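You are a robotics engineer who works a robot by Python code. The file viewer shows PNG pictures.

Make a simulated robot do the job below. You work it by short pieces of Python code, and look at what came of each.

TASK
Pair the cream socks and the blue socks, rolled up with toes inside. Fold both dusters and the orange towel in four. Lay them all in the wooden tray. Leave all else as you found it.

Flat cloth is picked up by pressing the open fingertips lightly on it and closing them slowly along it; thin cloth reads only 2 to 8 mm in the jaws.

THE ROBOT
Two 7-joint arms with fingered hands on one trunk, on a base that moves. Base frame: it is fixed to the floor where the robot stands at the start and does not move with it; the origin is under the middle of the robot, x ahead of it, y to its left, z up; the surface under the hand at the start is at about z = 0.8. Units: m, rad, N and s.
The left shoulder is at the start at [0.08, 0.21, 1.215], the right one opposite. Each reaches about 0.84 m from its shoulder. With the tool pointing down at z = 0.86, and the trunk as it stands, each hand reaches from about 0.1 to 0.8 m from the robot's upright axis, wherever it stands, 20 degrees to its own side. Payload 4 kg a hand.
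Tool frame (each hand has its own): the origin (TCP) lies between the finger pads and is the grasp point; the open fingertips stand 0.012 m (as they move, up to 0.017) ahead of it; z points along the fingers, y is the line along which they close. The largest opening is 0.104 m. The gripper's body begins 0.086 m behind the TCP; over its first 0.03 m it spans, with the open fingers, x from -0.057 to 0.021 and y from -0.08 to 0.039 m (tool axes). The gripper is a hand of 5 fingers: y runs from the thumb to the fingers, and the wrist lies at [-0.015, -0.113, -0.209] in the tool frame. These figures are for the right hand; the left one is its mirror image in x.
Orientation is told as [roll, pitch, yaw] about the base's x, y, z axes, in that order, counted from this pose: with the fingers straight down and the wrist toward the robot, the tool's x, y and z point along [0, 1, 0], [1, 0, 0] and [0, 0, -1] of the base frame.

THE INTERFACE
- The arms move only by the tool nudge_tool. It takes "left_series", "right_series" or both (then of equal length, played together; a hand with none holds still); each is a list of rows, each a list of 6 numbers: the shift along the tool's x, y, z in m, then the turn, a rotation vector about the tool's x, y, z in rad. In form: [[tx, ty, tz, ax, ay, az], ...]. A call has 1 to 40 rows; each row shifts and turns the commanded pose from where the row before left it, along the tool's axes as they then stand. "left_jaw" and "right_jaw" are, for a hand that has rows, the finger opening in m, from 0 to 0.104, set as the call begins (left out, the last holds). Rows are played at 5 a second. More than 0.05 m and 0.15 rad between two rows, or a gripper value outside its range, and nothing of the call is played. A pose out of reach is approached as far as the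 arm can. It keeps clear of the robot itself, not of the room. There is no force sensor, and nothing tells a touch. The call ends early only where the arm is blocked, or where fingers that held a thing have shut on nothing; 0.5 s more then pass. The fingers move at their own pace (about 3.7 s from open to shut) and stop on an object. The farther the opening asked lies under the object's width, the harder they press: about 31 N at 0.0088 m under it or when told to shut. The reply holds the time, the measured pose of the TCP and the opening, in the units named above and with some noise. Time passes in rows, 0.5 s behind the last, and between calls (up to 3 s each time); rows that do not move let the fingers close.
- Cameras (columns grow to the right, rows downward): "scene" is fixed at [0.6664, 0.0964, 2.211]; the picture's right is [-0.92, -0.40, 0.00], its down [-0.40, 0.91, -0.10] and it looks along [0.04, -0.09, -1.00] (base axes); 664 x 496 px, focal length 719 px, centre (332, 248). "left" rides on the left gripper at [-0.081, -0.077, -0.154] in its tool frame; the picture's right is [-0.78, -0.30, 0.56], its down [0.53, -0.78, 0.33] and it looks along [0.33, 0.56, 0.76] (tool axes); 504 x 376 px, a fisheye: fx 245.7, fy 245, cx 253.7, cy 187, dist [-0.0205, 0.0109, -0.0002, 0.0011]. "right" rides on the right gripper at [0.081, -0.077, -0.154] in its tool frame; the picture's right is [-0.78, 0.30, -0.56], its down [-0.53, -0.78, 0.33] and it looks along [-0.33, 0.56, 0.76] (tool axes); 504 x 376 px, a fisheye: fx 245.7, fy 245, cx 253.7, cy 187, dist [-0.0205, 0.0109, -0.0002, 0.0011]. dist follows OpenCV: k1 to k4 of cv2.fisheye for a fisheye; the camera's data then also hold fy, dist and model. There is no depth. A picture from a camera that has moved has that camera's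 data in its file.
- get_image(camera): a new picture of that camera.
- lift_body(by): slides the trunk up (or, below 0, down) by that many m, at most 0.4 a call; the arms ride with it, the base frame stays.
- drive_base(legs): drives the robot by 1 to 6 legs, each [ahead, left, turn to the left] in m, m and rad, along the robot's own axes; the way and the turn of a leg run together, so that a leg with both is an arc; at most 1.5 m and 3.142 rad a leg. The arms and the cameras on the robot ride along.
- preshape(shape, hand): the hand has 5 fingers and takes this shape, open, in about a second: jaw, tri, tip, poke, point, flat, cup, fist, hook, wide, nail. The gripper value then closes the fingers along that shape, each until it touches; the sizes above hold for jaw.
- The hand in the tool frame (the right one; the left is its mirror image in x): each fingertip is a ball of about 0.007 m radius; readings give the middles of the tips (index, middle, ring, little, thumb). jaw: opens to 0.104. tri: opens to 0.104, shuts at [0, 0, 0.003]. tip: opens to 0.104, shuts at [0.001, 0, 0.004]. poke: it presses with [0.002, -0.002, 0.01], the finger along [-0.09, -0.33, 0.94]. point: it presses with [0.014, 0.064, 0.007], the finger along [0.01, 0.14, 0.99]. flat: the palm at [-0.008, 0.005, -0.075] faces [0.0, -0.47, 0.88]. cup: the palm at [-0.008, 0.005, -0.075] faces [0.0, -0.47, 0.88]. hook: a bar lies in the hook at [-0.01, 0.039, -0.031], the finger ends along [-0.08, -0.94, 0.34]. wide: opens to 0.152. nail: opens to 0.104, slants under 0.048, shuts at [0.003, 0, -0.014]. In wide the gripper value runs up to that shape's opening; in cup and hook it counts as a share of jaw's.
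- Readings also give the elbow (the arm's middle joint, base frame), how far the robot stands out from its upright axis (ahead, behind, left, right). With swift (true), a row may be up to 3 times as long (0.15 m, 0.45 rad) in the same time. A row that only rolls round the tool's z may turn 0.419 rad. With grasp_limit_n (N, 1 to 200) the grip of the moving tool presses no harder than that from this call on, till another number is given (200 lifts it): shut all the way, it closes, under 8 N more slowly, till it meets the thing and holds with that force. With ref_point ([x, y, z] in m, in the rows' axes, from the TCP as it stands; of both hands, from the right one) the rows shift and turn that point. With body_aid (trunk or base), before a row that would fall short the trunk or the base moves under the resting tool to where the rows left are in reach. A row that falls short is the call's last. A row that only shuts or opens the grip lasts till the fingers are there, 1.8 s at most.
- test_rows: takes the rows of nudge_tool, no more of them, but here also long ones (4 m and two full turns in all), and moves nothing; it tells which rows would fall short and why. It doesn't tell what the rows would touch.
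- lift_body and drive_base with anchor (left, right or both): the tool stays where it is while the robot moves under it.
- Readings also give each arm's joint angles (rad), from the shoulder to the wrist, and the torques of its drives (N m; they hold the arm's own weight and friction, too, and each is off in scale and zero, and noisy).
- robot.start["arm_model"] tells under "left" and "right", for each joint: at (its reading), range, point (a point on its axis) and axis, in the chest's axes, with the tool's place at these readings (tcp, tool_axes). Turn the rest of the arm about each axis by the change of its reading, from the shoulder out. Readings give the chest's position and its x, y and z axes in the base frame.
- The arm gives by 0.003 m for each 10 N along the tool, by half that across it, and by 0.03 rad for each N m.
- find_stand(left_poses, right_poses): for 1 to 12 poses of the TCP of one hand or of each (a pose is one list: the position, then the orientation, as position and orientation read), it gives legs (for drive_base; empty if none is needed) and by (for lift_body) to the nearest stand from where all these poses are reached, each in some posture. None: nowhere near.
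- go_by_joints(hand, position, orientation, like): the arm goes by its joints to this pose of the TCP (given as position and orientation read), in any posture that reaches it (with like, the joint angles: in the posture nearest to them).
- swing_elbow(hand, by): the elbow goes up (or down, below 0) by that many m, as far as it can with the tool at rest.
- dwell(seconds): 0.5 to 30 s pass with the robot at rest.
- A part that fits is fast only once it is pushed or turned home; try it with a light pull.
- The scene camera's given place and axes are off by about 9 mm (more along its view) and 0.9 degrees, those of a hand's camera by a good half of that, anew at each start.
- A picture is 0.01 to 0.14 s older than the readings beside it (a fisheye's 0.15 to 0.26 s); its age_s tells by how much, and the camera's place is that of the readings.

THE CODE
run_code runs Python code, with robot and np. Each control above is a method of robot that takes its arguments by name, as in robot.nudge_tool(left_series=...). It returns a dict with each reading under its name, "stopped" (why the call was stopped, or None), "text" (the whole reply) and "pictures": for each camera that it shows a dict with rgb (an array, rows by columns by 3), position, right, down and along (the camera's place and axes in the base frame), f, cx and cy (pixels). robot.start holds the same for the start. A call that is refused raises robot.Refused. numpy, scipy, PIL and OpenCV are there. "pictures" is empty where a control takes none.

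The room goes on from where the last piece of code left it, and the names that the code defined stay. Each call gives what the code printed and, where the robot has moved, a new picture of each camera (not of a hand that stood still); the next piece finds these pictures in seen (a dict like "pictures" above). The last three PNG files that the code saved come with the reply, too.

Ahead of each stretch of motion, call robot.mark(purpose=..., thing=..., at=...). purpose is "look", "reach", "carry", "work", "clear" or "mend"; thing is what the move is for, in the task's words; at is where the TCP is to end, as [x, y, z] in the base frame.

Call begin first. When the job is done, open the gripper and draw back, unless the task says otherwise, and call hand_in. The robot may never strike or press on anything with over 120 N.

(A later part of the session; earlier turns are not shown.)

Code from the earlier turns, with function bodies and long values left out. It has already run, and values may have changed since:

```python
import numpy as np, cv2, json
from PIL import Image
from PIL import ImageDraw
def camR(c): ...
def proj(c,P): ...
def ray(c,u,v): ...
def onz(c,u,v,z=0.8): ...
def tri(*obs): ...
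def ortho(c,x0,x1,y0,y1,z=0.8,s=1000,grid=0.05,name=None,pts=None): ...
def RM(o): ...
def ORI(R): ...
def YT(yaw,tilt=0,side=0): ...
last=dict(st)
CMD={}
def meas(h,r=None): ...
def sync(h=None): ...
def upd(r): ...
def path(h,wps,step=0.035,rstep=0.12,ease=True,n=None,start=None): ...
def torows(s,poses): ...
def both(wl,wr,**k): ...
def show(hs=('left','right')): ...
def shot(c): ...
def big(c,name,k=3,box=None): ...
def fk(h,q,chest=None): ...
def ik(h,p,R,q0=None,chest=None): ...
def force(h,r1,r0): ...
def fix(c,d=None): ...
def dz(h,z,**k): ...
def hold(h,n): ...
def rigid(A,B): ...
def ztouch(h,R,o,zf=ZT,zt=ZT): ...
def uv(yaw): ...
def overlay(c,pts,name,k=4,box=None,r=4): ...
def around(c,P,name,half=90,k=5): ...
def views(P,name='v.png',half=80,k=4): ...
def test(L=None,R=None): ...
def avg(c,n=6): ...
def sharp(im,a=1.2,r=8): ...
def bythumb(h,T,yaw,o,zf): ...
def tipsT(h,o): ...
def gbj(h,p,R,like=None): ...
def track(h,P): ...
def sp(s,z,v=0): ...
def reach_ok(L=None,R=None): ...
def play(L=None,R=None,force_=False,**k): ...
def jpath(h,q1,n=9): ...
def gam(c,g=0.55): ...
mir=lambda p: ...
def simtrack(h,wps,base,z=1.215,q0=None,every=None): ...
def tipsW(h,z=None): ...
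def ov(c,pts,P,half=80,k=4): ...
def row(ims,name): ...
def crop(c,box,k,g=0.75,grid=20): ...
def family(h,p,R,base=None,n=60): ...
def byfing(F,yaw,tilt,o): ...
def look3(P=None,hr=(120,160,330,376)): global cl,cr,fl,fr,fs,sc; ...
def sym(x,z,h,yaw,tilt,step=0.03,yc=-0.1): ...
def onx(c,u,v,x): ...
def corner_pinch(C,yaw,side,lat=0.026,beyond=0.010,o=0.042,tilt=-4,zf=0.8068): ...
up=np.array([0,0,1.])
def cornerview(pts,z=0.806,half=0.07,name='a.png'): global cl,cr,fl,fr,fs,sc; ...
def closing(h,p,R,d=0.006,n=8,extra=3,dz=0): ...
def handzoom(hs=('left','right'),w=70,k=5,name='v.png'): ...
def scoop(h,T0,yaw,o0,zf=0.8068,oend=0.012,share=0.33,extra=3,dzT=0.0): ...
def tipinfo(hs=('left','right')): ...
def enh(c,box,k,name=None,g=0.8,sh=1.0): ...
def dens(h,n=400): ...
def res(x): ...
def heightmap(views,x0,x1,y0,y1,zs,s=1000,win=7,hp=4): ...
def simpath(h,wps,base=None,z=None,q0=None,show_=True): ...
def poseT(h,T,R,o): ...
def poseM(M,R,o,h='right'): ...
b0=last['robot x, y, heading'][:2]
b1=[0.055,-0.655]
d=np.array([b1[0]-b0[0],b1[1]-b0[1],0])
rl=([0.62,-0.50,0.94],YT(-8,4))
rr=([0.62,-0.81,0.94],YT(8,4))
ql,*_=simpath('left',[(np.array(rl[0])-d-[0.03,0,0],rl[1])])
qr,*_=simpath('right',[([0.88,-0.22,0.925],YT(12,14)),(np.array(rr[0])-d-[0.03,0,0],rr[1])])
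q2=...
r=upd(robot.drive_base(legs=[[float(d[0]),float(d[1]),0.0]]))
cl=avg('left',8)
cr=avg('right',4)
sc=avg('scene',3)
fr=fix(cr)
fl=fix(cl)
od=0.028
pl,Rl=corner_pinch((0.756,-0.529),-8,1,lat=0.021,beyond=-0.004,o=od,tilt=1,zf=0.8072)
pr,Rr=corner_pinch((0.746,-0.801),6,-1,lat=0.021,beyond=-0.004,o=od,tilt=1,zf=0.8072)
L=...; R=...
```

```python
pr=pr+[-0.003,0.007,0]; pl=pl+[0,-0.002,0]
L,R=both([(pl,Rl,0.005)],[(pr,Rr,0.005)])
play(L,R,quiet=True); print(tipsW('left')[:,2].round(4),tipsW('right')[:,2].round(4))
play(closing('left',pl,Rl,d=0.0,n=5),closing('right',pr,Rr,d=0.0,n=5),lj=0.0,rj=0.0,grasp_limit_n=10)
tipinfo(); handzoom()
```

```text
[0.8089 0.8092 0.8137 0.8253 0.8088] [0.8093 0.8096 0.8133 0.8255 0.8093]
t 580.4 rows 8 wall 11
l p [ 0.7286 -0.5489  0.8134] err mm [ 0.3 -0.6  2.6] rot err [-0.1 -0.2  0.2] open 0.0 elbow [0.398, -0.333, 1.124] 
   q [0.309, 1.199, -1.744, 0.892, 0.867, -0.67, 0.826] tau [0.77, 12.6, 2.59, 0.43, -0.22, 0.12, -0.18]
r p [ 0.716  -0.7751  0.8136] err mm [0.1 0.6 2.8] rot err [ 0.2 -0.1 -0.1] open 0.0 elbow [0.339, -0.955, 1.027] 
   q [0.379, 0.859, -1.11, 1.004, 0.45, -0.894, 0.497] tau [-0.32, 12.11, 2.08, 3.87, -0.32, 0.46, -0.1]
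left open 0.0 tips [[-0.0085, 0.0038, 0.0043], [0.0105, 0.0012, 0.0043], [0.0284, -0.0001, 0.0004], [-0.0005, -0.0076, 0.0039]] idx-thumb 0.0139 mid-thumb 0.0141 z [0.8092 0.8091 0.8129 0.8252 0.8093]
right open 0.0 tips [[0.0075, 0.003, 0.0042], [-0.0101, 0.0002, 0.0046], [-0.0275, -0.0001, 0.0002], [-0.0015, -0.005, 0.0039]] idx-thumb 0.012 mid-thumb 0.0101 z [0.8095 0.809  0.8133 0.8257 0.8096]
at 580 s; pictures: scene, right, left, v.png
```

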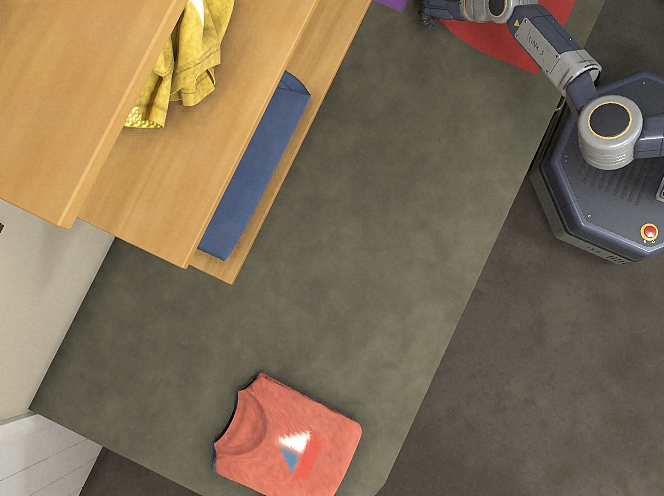

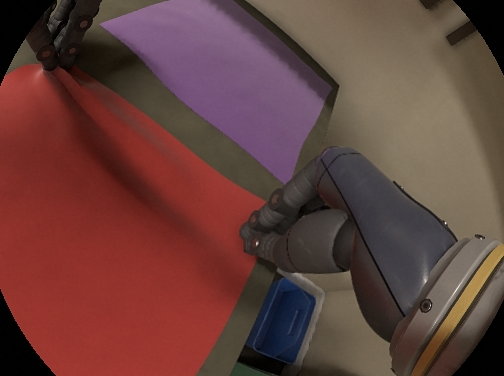

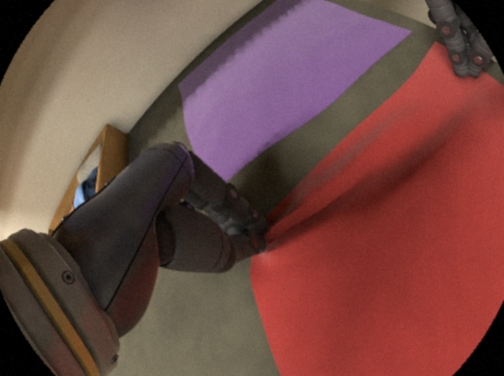

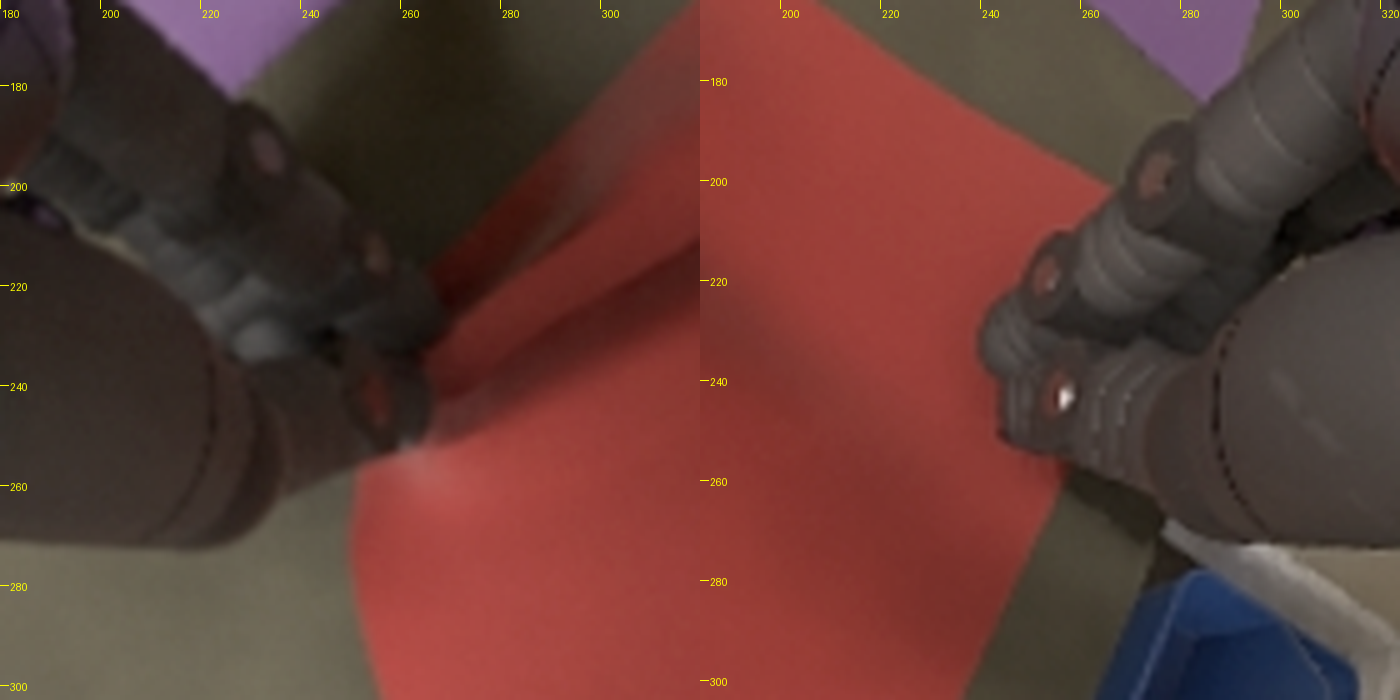

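```python
robot.mark(purpose='mend',thing='red duster',at=list(map(float,pr)))
L=[(pl+up*z,Rl) for z in(0.002,0.004,0.006,0.009,0.012,0.014,0.014)]; R=[(pr+up*z+np.array([-0.004,0.002,0])*min(1,i/4),Rr) for i,z in enumerate((0.004,0.008,0.008,0.008,0.008,0.008,0.008))]
play(L,R,rj=0.036); tipinfo(); handzoom()
cornerview([('left',pl),('right',pr)],z=0.802,half=0.06)
```

```text
t 581.9 rows 7 wall 5
l p [ 0.7286 -0.5482  0.8245] err mm [ 0.3  0.1 -0.3] rot err [-0.  -0.1  0.3] open 0.0 elbow [0.398, -0.327, 1.129] 
   q [0.326, 1.218, -1.735, 0.929, 0.869, -0.7, 0.826] tau [0.67, 14.67, 3.86, 1.03, -0.35, 0.46, -0.12]
r p [ 0.7127 -0.7736  0.8193] err mm [0.8 0.1 0.5] rot err [ 0.1 -0.1 -0.1] open 0.0342 elbow [0.337, -0.957, 1.026] 
   q [0.391, 0.855, -1.11, 1.044, 0.438, -0.923, 0.508] tau [-0.71, 13.58, 3.11, 4.98, -0.26, 0.78, -0.06]
left open 0.0 tips [[-0.0085, 0.0038, 0.0043], [0.0105, 0.0012, 0.0043], [0.0284, -0.0001, 0.0004], [-0.0001, -0.0072, 0.004]] idx-thumb 0.0138 mid-thumb 0.0135 z [0.8203 0.8202 0.8241 0.8364 0.8204]
right open 0.0342 tips [[0.005, 0.0254, 0.0043], [-0.0113, 0.0246, 0.0042], [-0.0274, 0.0258, -0.0001], [-0.0004, -0.0256, 0.0038]] idx-thumb 0.0513 mid-thumb 0.0514 z [0.8155 0.8155 0.8198 0.8318 0.815 ]
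at 582 s; pictures: scene, right, left, v.png, a.png
```

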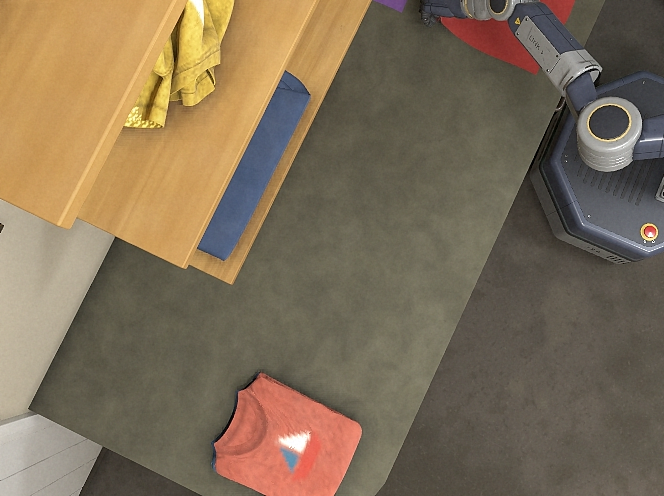

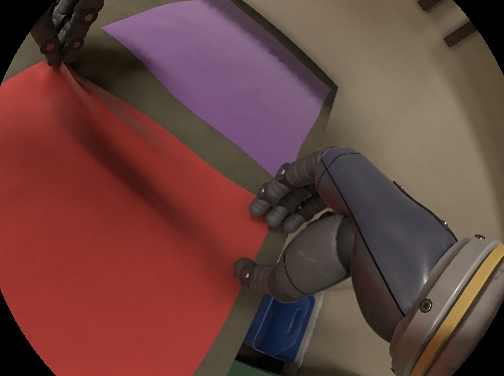

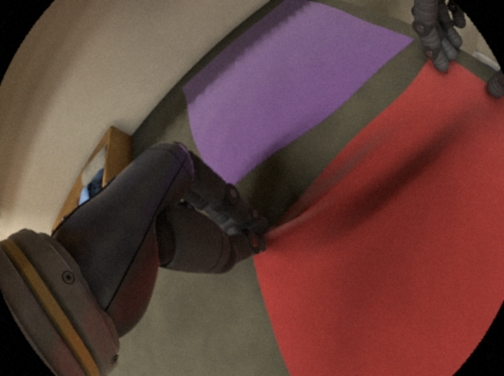

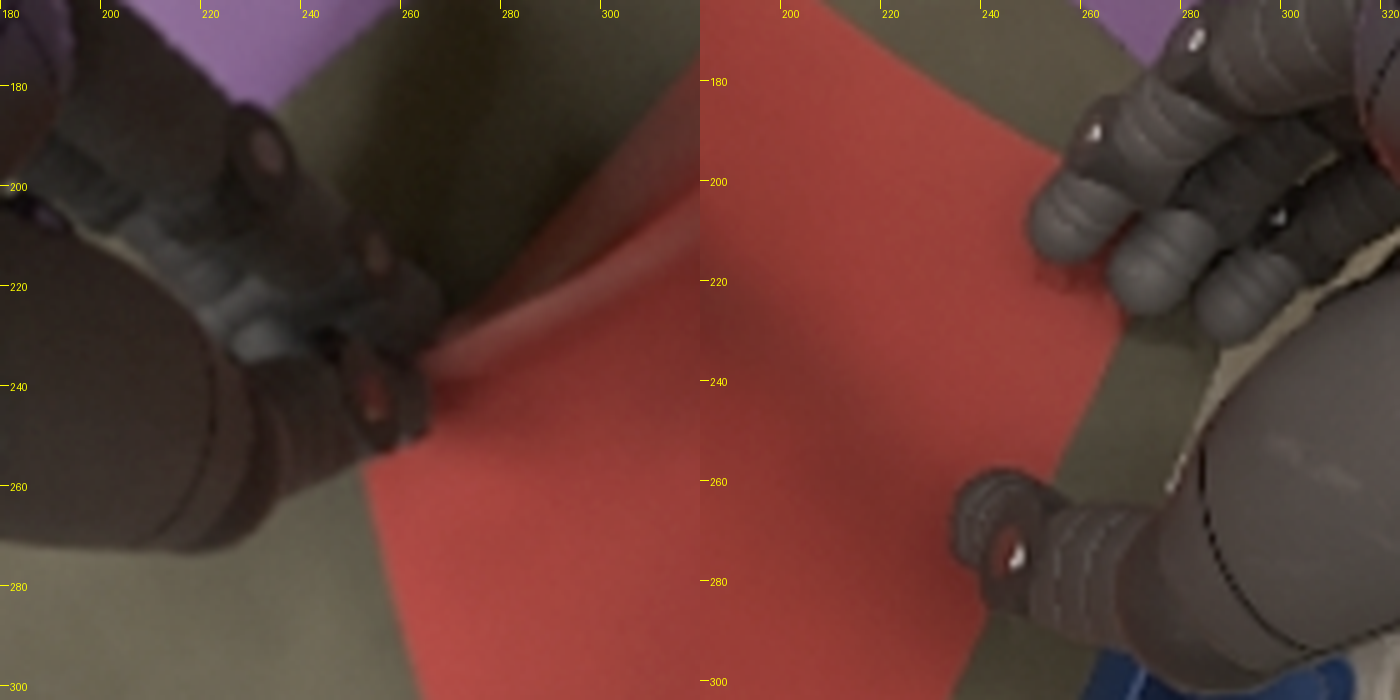

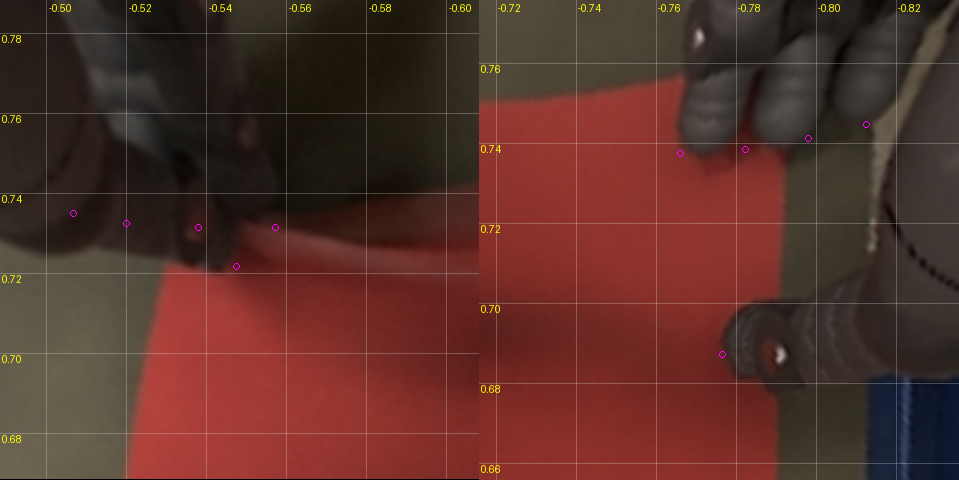

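```python
pr,Rr=byfing([0.7505,-0.7715,0.8073],6,-0.8,0.030)
R=path('right',[(pr+up*0.007,Rr,0.005),(pr,Rr,0.004)])
play(None,R,rj=0.030,quiet=True); print(tipsW('right').round(4))
play(None,closing('right',pr,Rr,d=0.004,n=6),rj=0.0,grasp_limit_n=10)
tipinfo(['right']); handzoom()
```

```text
[[ 0.7503 -0.7657  0.8092]
 [ 0.7527 -0.7821  0.809 ]
 [ 0.7559 -0.7982  0.8133]
 [ 0.759  -0.8125  0.8248]
 [ 0.7065 -0.7757  0.8097]]
t 587.6 rows 9 wall 11
r p [ 0.7263 -0.7732  0.8131] err mm [1.6 1.  1.5] rot err [-0.1 -0.4  0. ] open 0.0 elbow [0.351, -0.947, 1.035] 
   q [0.326, 0.897, -1.084, 0.927, 0.487, -0.899, 0.469] tau [-0.16, 12.38, 1.69, 4.31, -0.13, 0.04, -0.07]
right open 0.0 tips [[0.0058, 0.0016, 0.0047], [-0.0102, 0.0001, 0.0041], [-0.0267, 0.0002, 0.0004], [-0.0028, -0.0038, 0.0029]] idx-thumb 0.0103 mid-thumb 0.0085 z [0.8084 0.809  0.8128 0.8257 0.8102]
at 588 s; pictures: scene, right, v.png
```

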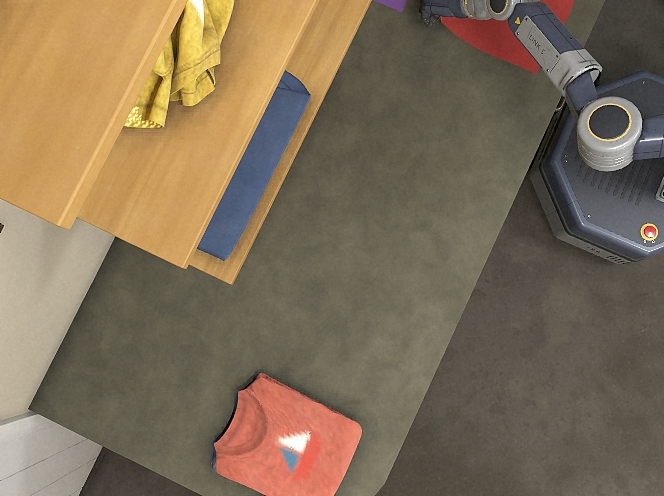

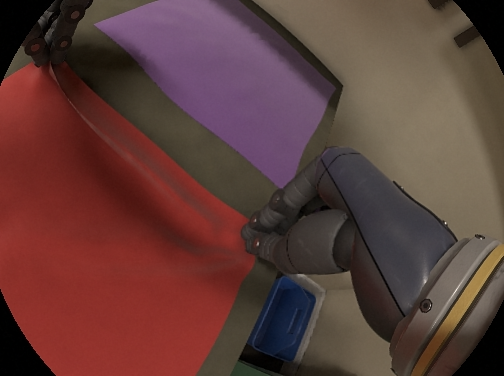

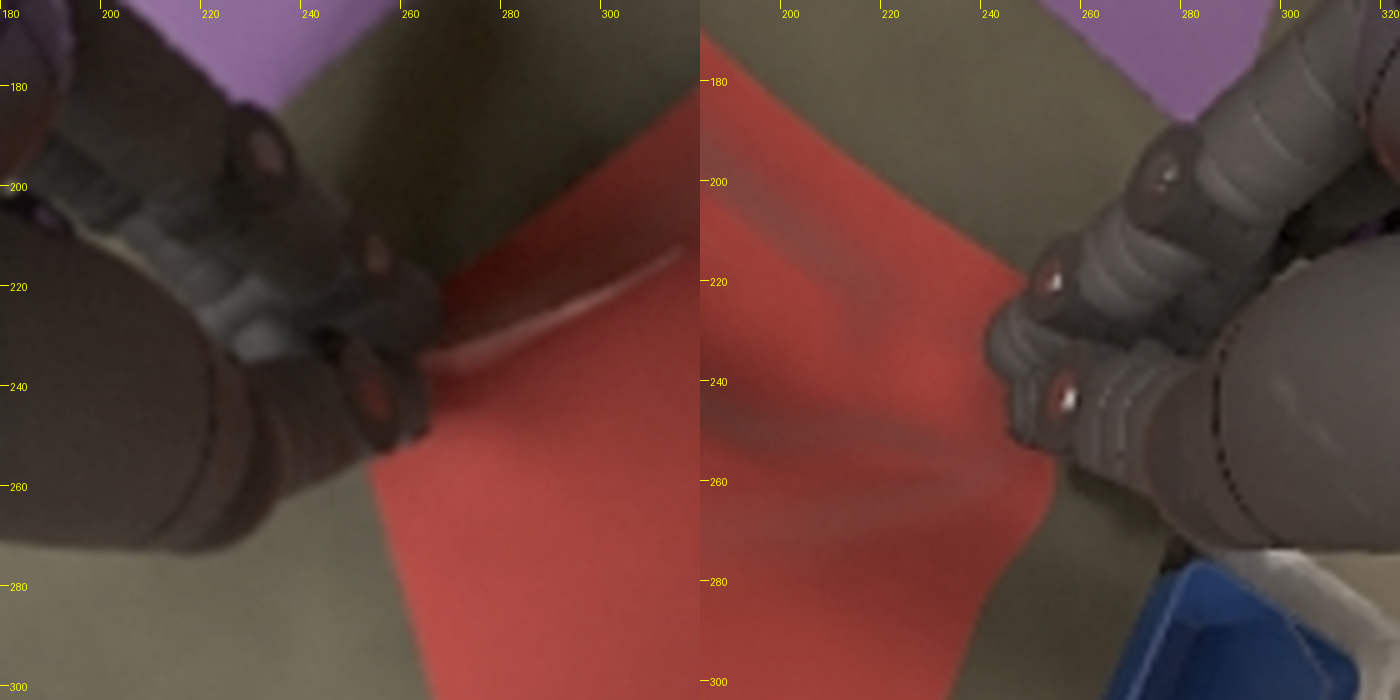

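```python
p2,Rr=byfing([0.730,-0.7715,0.8073],6,0.3,0.034)
R=[(CMD['right'][0]+up*0.005,Rr),(CMD['right'][0]+up*0.012,Rr)]; R+=path('right',[(p2+up*0.016,Rr,0.005)],start=R[-1])
play(None,R,rj=0.034,quiet=True)
cr=avg('right',10); cl=avg('left',12); fr=fix(cr); fl=fix(cl)
row([ortho(fr,0.64,0.78,-0.82,-0.68,z=0.802,s=4000,grid=0.02,pts=tipsW('right',z=0.802)),enh(cr,(170,180,290,320),4),enh(cl,(400,20,504,130),5)],'a.png')
```

```text
at 590 s; pictures: scene, right, a.png
```

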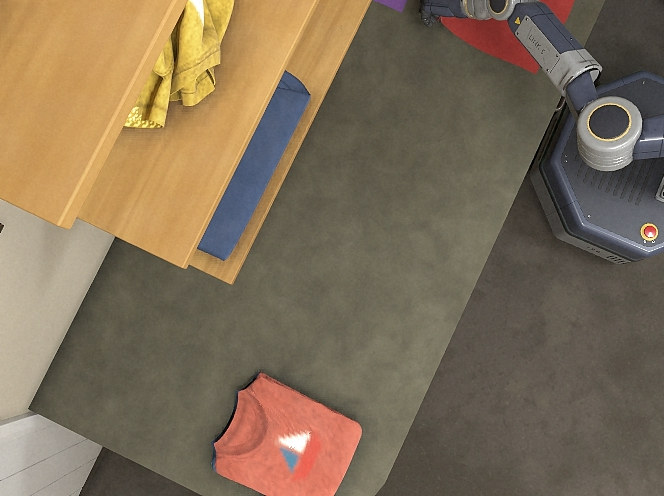

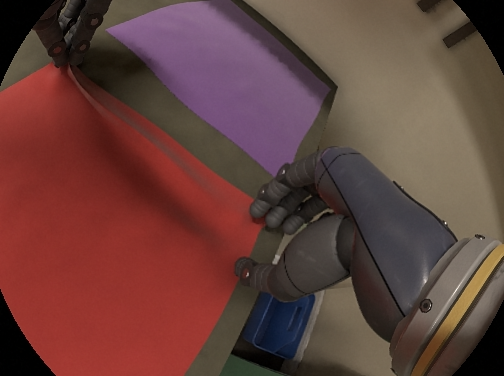

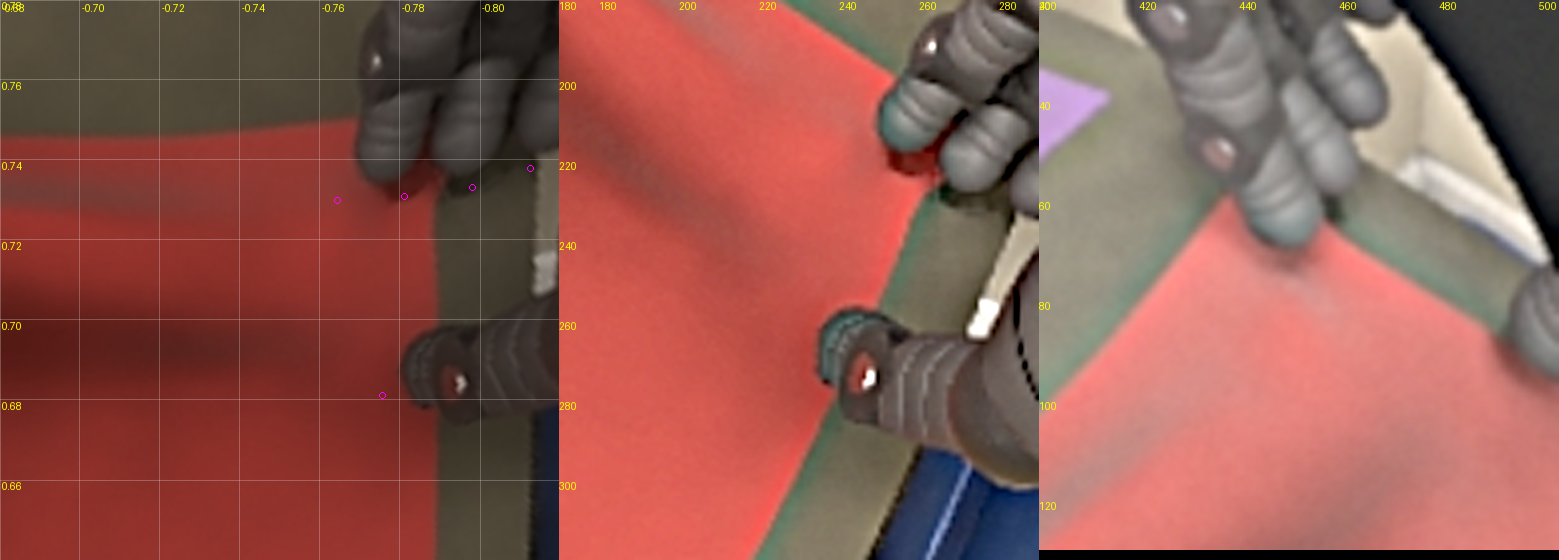

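```python
pr,Rr=byfing([0.7445,-0.764,0.8068],4,0.2,0.040)
R=path('right',[(pr+up*0.010,Rr,0.005),(pr,Rr,0.004)])
play(None,R,rj=0.040,quiet=True); print(tipsW('right').round(4))
play(None,[(pr,Rr)]*3,rj=0.026,quiet=True); tipinfo(['right'])
cr=avg('right',6); cl=avg('left',10); row([enh(cr,(170,170,290,310),5),enh(cl,(400,20,504,130),6)],'a.png')
```

```text
[[ 0.744  -0.7572  0.8086]
 [ 0.7459 -0.7731  0.8091]
 [ 0.7471 -0.7897  0.8128]
 [ 0.7511 -0.8042  0.8251]
 [ 0.6904 -0.7669  0.8103]]
right open 0.0194 tips [[0.0059, 0.0136, 0.0032], [-0.011, 0.0161, 0.0028], [-0.0268, 0.0126, -0.0001], [-0.0002, -0.0131, 0.0024]] idx-thumb 0.0274 mid-thumb 0.0311 z [0.809  0.8094 0.8123 0.8244 0.8098]
at 593 s; pictures: scene, right, a.png
```

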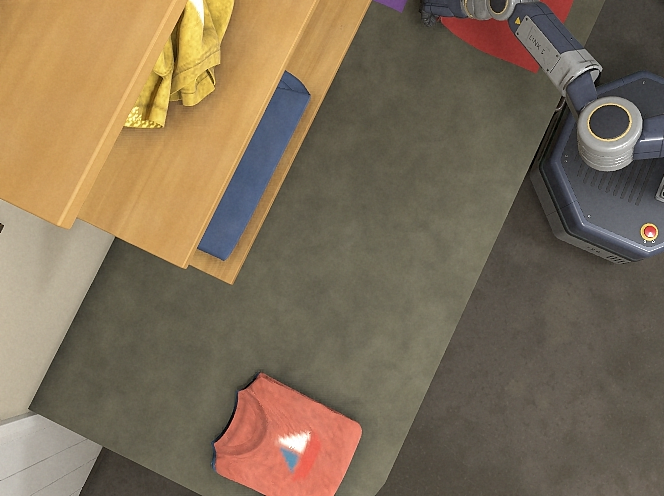

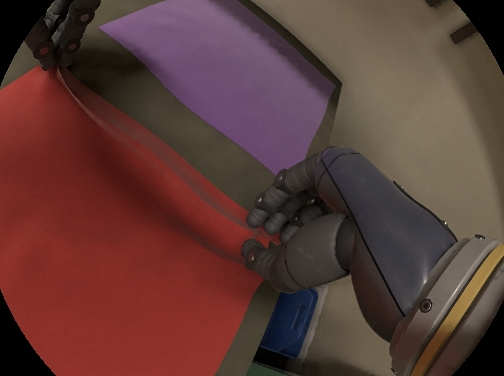

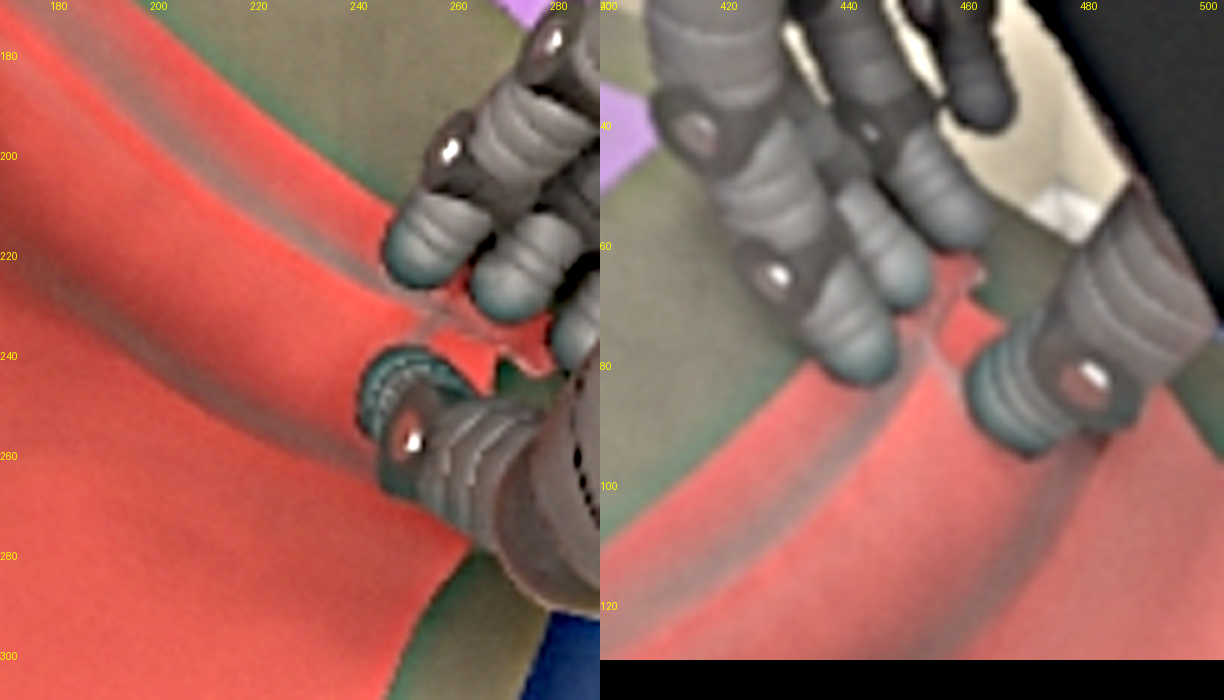

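```python
play(None,[(pr,Rr)]*6,rj=0.0,grasp_limit_n=10,quiet=True); tipinfo(['right'])
play(None,[(pr+up*z,Rr) for z in(0.002,0.004,0.006,0.009,0.013,0.015)],quiet=True); tipinfo(['right'])
cr=avg('right',6); cl=avg('left',10); row([enh(cr,(170,170,290,310),5),enh(cl,(400,10,504,120),6)],'a.png')
```

```text
right open 0.0076 tips [[0.0056, 0.0092, 0.0027], [-0.0109, 0.0078, 0.0021], [-0.0271, 0.0048, 0.0007], [0.0009, -0.0051, 0.0008]] idx-thumb 0.0152 mid-thumb 0.0175 z [0.8097 0.8103 0.8116 0.8242 0.8116]
right open 0.0076 tips [[0.0056, 0.0092, 0.0027], [-0.0109, 0.0078, 0.0021], [-0.0271, 0.0048, 0.0007], [0.0009, -0.0051, 0.0008]] idx-thumb 0.0152 mid-thumb 0.0175 z [0.8233 0.8239 0.8253 0.8378 0.8252]
at 597 s; pictures: scene, right, a.png
```

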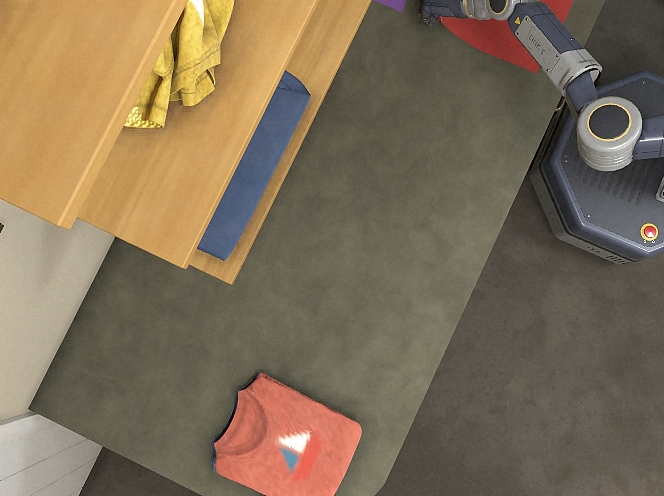

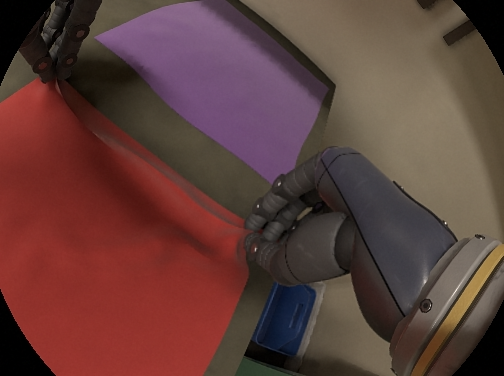

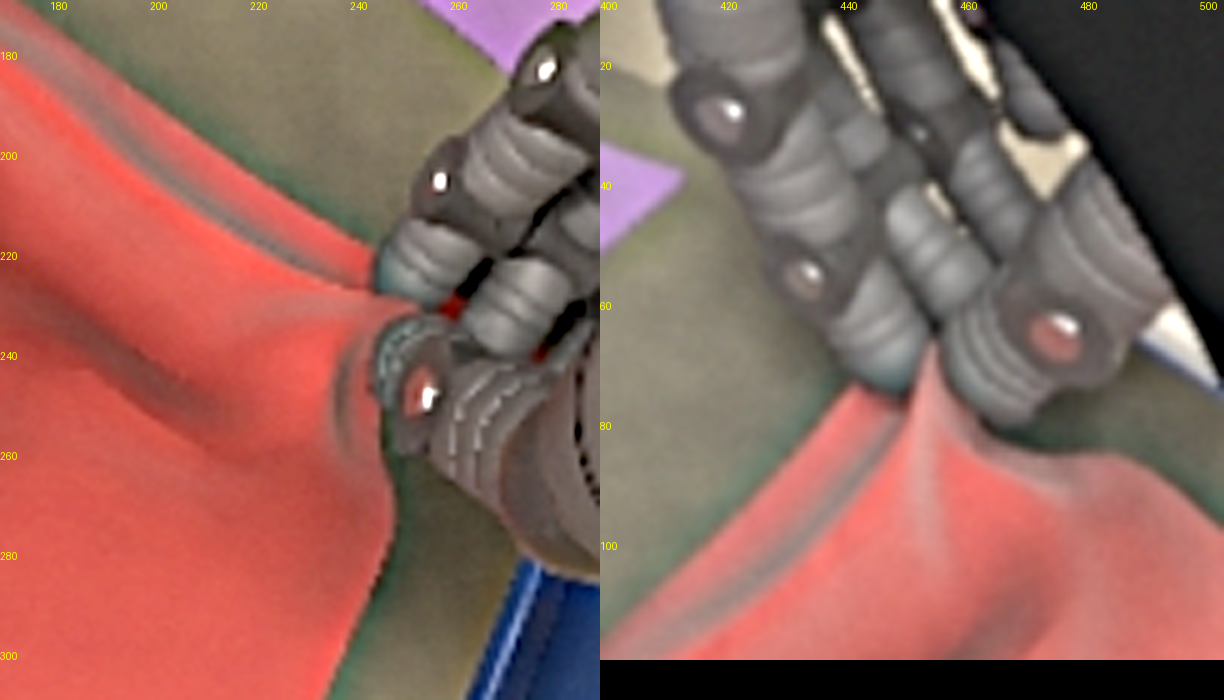

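```python
sc=avg('scene',3); fs=fix(sc); fr=fix(cr); fl=fix(cl)
row([ortho(c,0.42,0.80,-0.84,-0.48,z=0.802,s=1500,grid=0.02) for c in(fs,fl,fr)],'a.png'); print(meas('left')[0],meas('right')[0])
```

```text
[ 0.7289 -0.5485  0.8245] [ 0.7176 -0.7648  0.826 ]
at 597 s; pictures: a.png
```

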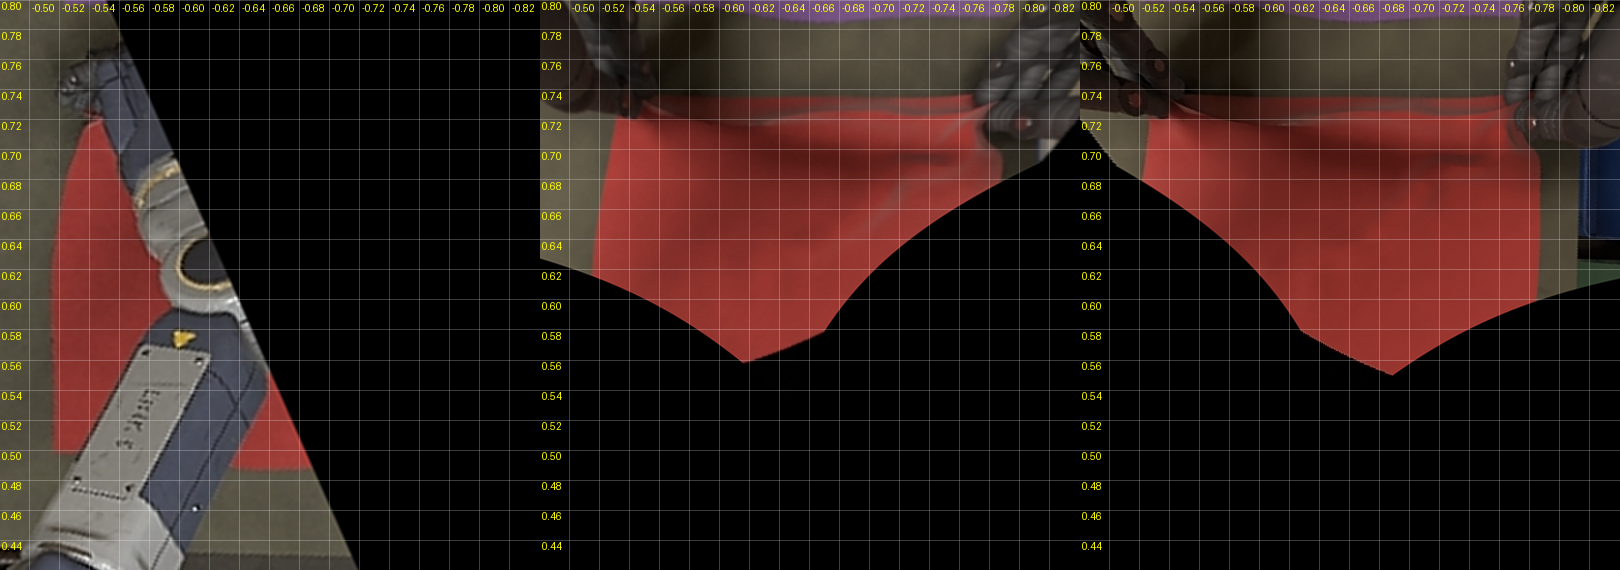

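```python
robot.mark(purpose='work',thing='red duster',at=[0.538,-0.76,0.822])
wl=[([0.695,-0.546,0.862],YT(-8,4),0.022),([0.632,-0.542,0.878],YT(-8,10),0.022),([0.575,-0.539,0.858],YT(-8,16),0.022),([0.548,-0.538,0.834],YT(-8,20),0.016)]
wr=[([0.686,-0.764,0.862],YT(4,4),0.022),([0.625,-0.762,0.878],YT(4,10),0.022),([0.57,-0.760,0.858],YT(4,16),0.022),([0.544,-0.759,0.834],YT(4,20),0.016)]
simpath('left',wl,show_=False); simpath('right',wr,show_=False)
L,R=both(wl,wr); play(L,R); tipinfo()
cr=avg('right',6); cl=avg('left',10); sc=avg('scene',3); fs=fix(sc); fr=fix(cr); fl=fix(cl)
row([ortho(c,0.44,0.68,-0.83,-0.48,z=0.803,s=1800,grid=0.02) for c in(fs,fl,fr)],'a.png')
```

```text
left shelf clearance 0.236 joint margin 0.44 err 0.0
right shelf clearance 0.245 joint margin 0.43 err 0.0
t 600.5 rows 13 wall 12
l p [ 0.5479 -0.5381  0.8341] err mm [-0.1 -0.1  0.1] rot err [-0.1  0.1  0.1] open 0.0 elbow [0.261, -0.226, 1.056] 
   q [0.965, 0.92, -2.115, 1.812, -0.264, -0.955, 1.487] tau [0.44, 7.51, 3.69, 3.9, -0.86, 0.01, -0.13]
r p [ 0.5439 -0.758   0.8338] err mm [-0.1  1.  -0.2] rot err [-0.2 -0.2 -0.1] open 0.0076 elbow [0.129, -0.967, 0.9491] 
   q [1.515, 0.335, -2.1, 1.826, -0.367, -0.845, 0.803] tau [0.16, 1.12, 0.77, 6.7, -0.75, 0.8, -0.03]
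left open 0.0 tips [[-0.0085, 0.002, 0.0043], [0.0105, 0.0012, 0.0043], [0.0284, -0.0001, 0.0004], [-0.0001, -0.0072, 0.004]] idx-thumb 0.0125 mid-thumb 0.0135 z [0.8308 0.8304 0.8336 0.8455 0.8279]
right open 0.0076 tips [[0.0056, 0.0092, 0.0027], [-0.0109, 0.0078, 0.0021], [-0.0271, 0.0048, 0.0007], [0.0009, -0.0051, 0.0008]] idx-thumb 0.0152 mid-thumb 0.0175 z [0.8344 0.8346 0.8349 0.8475 0.8313]
at 601 s; pictures: scene, right, left, a.png
```

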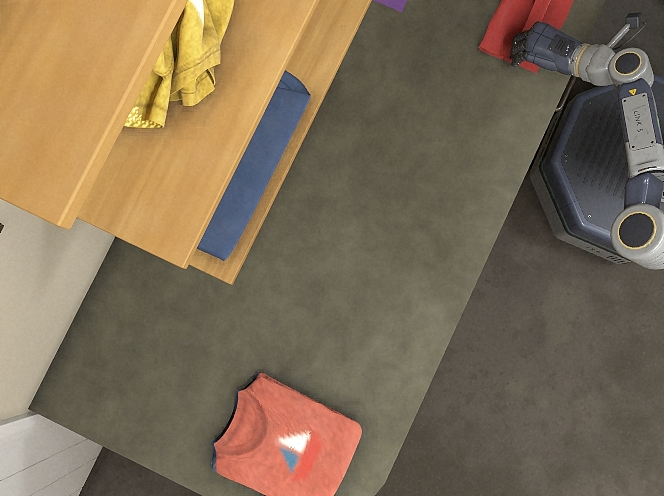

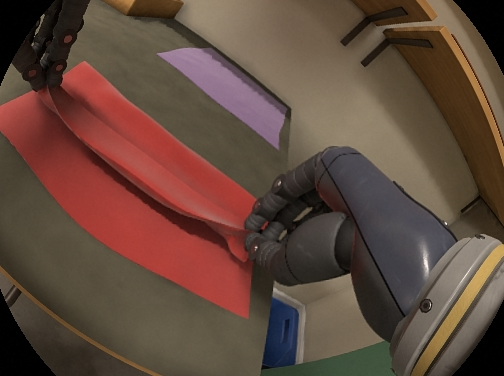

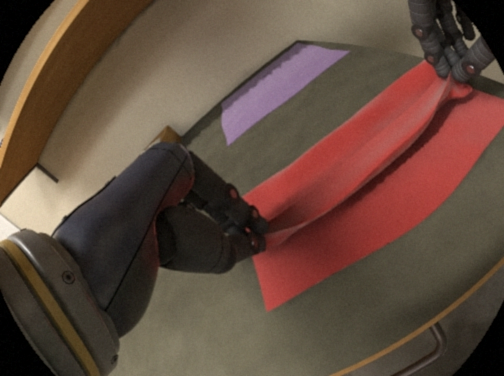

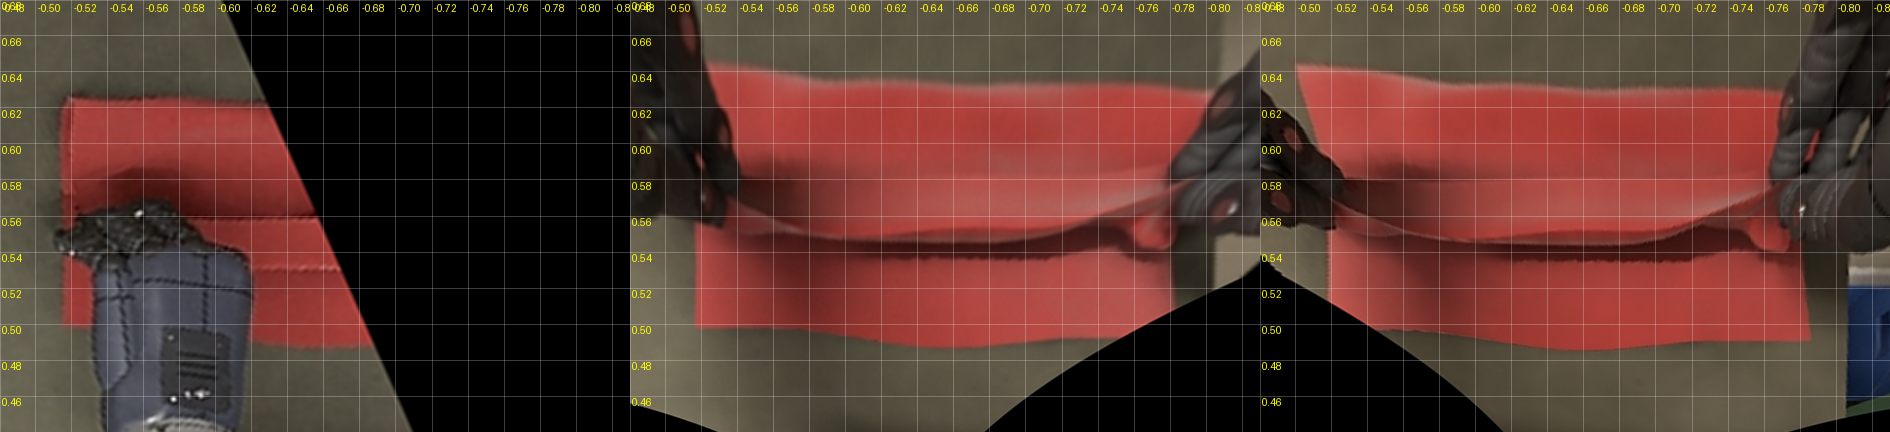

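```python
L,R=both([([0.543,-0.538,0.821],YT(-8,20),0.008)],[([0.539,-0.760,0.821],YT(4,20),0.008)])
play(L,R,quiet=True)
robot.mark(purpose='clear',thing='red duster',at=[0.52,-0.78,0.89])
wl=[([0.538,-0.538,0.823],YT(-8,15),0.0015),([0.505,-0.538,0.828],YT(-8,8),0.009),([0.495,-0.525,0.855],YT(-8,6),0.016),([0.515,-0.47,0.895],YT(-12,4),0.025)]
wr=[([0.534,-0.760,0.823],YT(4,15),0.0015),([0.499,-0.760,0.828],YT(4,8),0.009),([0.492,-0.768,0.855],YT(6,6),0.016),([0.52,-0.78,0.895],YT(22,4),0.025)]
simpath('left',wl,show_=False); simpath('right',wr)
L,R=both(wl,wr); play(L,R,lj=0.035,rj=0.04)
cr=avg('right',6); cl=avg('left',10); sc=avg('scene',3); fs=fix(sc); fr=fix(cr); fl=fix(cl)
row([ortho(c,0.44,0.68,-0.83,-0.48,z=0.805,s=1800,grid=0.02) for c in(fs,fl,fr)],'a.png')
```

```text
left shelf clearance 0.389 joint margin 0.42 err 0.0
r [ 0.534 -0.76   0.823] [ 1.47  0.34 -2.05  1.82 -0.25 -0.91  0.73] 0.0 elbow [ 0.13 -0.97  0.95] wrist [ 0.37 -0.79  1.  ]
r [ 0.499 -0.76   0.828] [ 1.48  0.37 -2.08  1.92 -0.15 -1.09  0.69] 0.0 elbow [ 0.13 -0.97  0.95] wrist [ 0.36 -0.78  1.02]
r [ 0.492 -0.768  0.855] [ 1.45  0.38 -1.97  2.01 -0.03 -1.19  0.57] 0.0 elbow [ 0.14 -0.98  0.95] wrist [ 0.36 -0.8   1.05]
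r [ 0.52  -0.78   0.895] [ 1.15  0.61 -1.57  1.97  0.46 -1.21  0.27] 0.0 elbow [ 0.19 -1.02  0.98] wrist [ 0.41 -0.84  1.1 ]
right shelf clearance 0.381 joint margin 0.34 err 0.0
t 605.4 rows 15 wall 9
l p [ 0.5155 -0.4705  0.895 ] err mm [ 0.5 -0.5  0. ] rot err [-0.2 -0.1  0.1] open 0.036 elbow [0.258, -0.169, 1.169] 
   q [1.08, 1.34, -1.998, 2.016, 0.492, -0.887, 1.152] tau [0.41, 8.28, 4.19, 1.89, -0.63, 0.36, -0.09]
r p [ 0.5198 -0.7788  0.8956] err mm [-0.2  1.2  0.6] rot err [-0.  -0.2 -0. ] open 0.0382 elbow [0.188, -1.011, 0.975] 
   q [1.147, 0.564, -1.534, 1.979, 0.438, -1.23, 0.239] tau [-0.03, 4.92, 2.52, 5.82, -0.21, 0.9, -0.04]
at 605 s; pictures: scene, right, left, a.png
```

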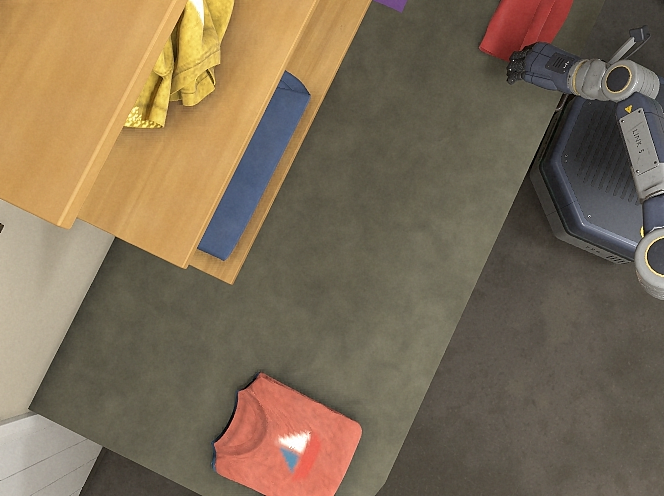

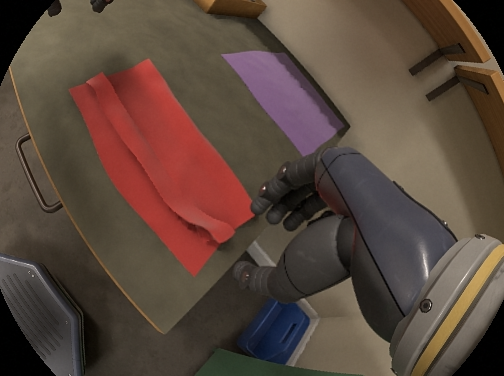

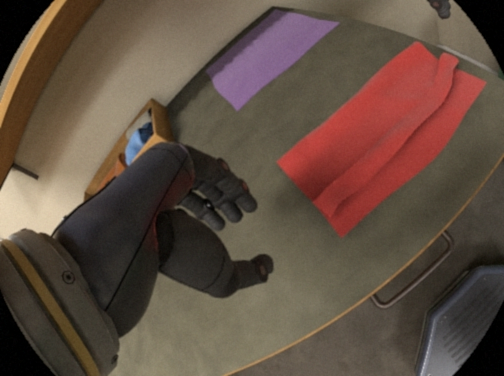

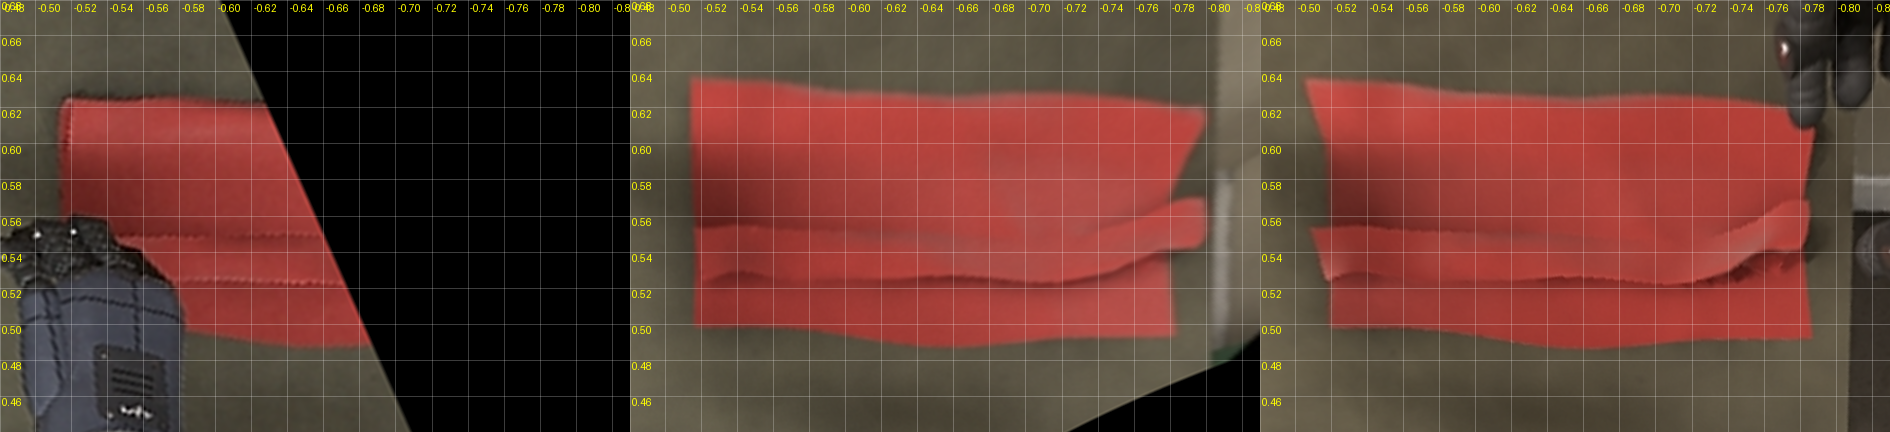

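```python
cr=avg('right',12); cl=avg('left',16); fr=fix(cr); fl=fix(cl); sc=avg('scene',8); fs=fix(sc)
def enhR(c,box,k,name=None,sh=1.5):
    a=c['rgb'].astype(np.float32)[box[1]:box[3],box[0]:box[2]]
    m=(a[...,0]>1.6*a[...,1])|(a[...,2]>1.25*a[...,1])
    g=a.sum(2); lo,hi=np.percentile(g[m],0.3),np.percentile(g[m],99.8)
    g=cv2.resize(g,None,fx=k,fy=k,interpolation=cv2.INTER_CUBIC); M=cv2.resize(m.astype(np.float32),None,fx=k,fy=k,interpolation=cv2.INTER_LINEAR)[...,None]
    g=np.clip((g-lo)/(hi-lo),0,1)[...,None]*np.array([235,225,215])+20
    o=cv2.resize(a,None,fx=k,fy=k,interpolation=cv2.INTER_CUBIC)*np.array([0.5,0.9,0.9])
    I=Image.fromarray(np.uint8(np.clip(M*g+(1-M)*o,0,255))); d=ImageDraw.Draw(I)
    for u in range(int(np.ceil(box[0]/20))*20,box[2],20): d.text(((u-box[0])*k,0),str(u),fill=(255,255,0))
    for v in range(int(np.ceil(box[1]/20))*20,box[3],20): d.text((0,(v-box[1])*k),str(v),fill=(255,255,0))
    if name: I.save(name)
    return I
enhR(cr,(60,50,270,285),5,'r.png'); enhR(cl,(270,35,495,245),5,'l.png')
```

```text
at 605 s; pictures: r.png, l.png
```

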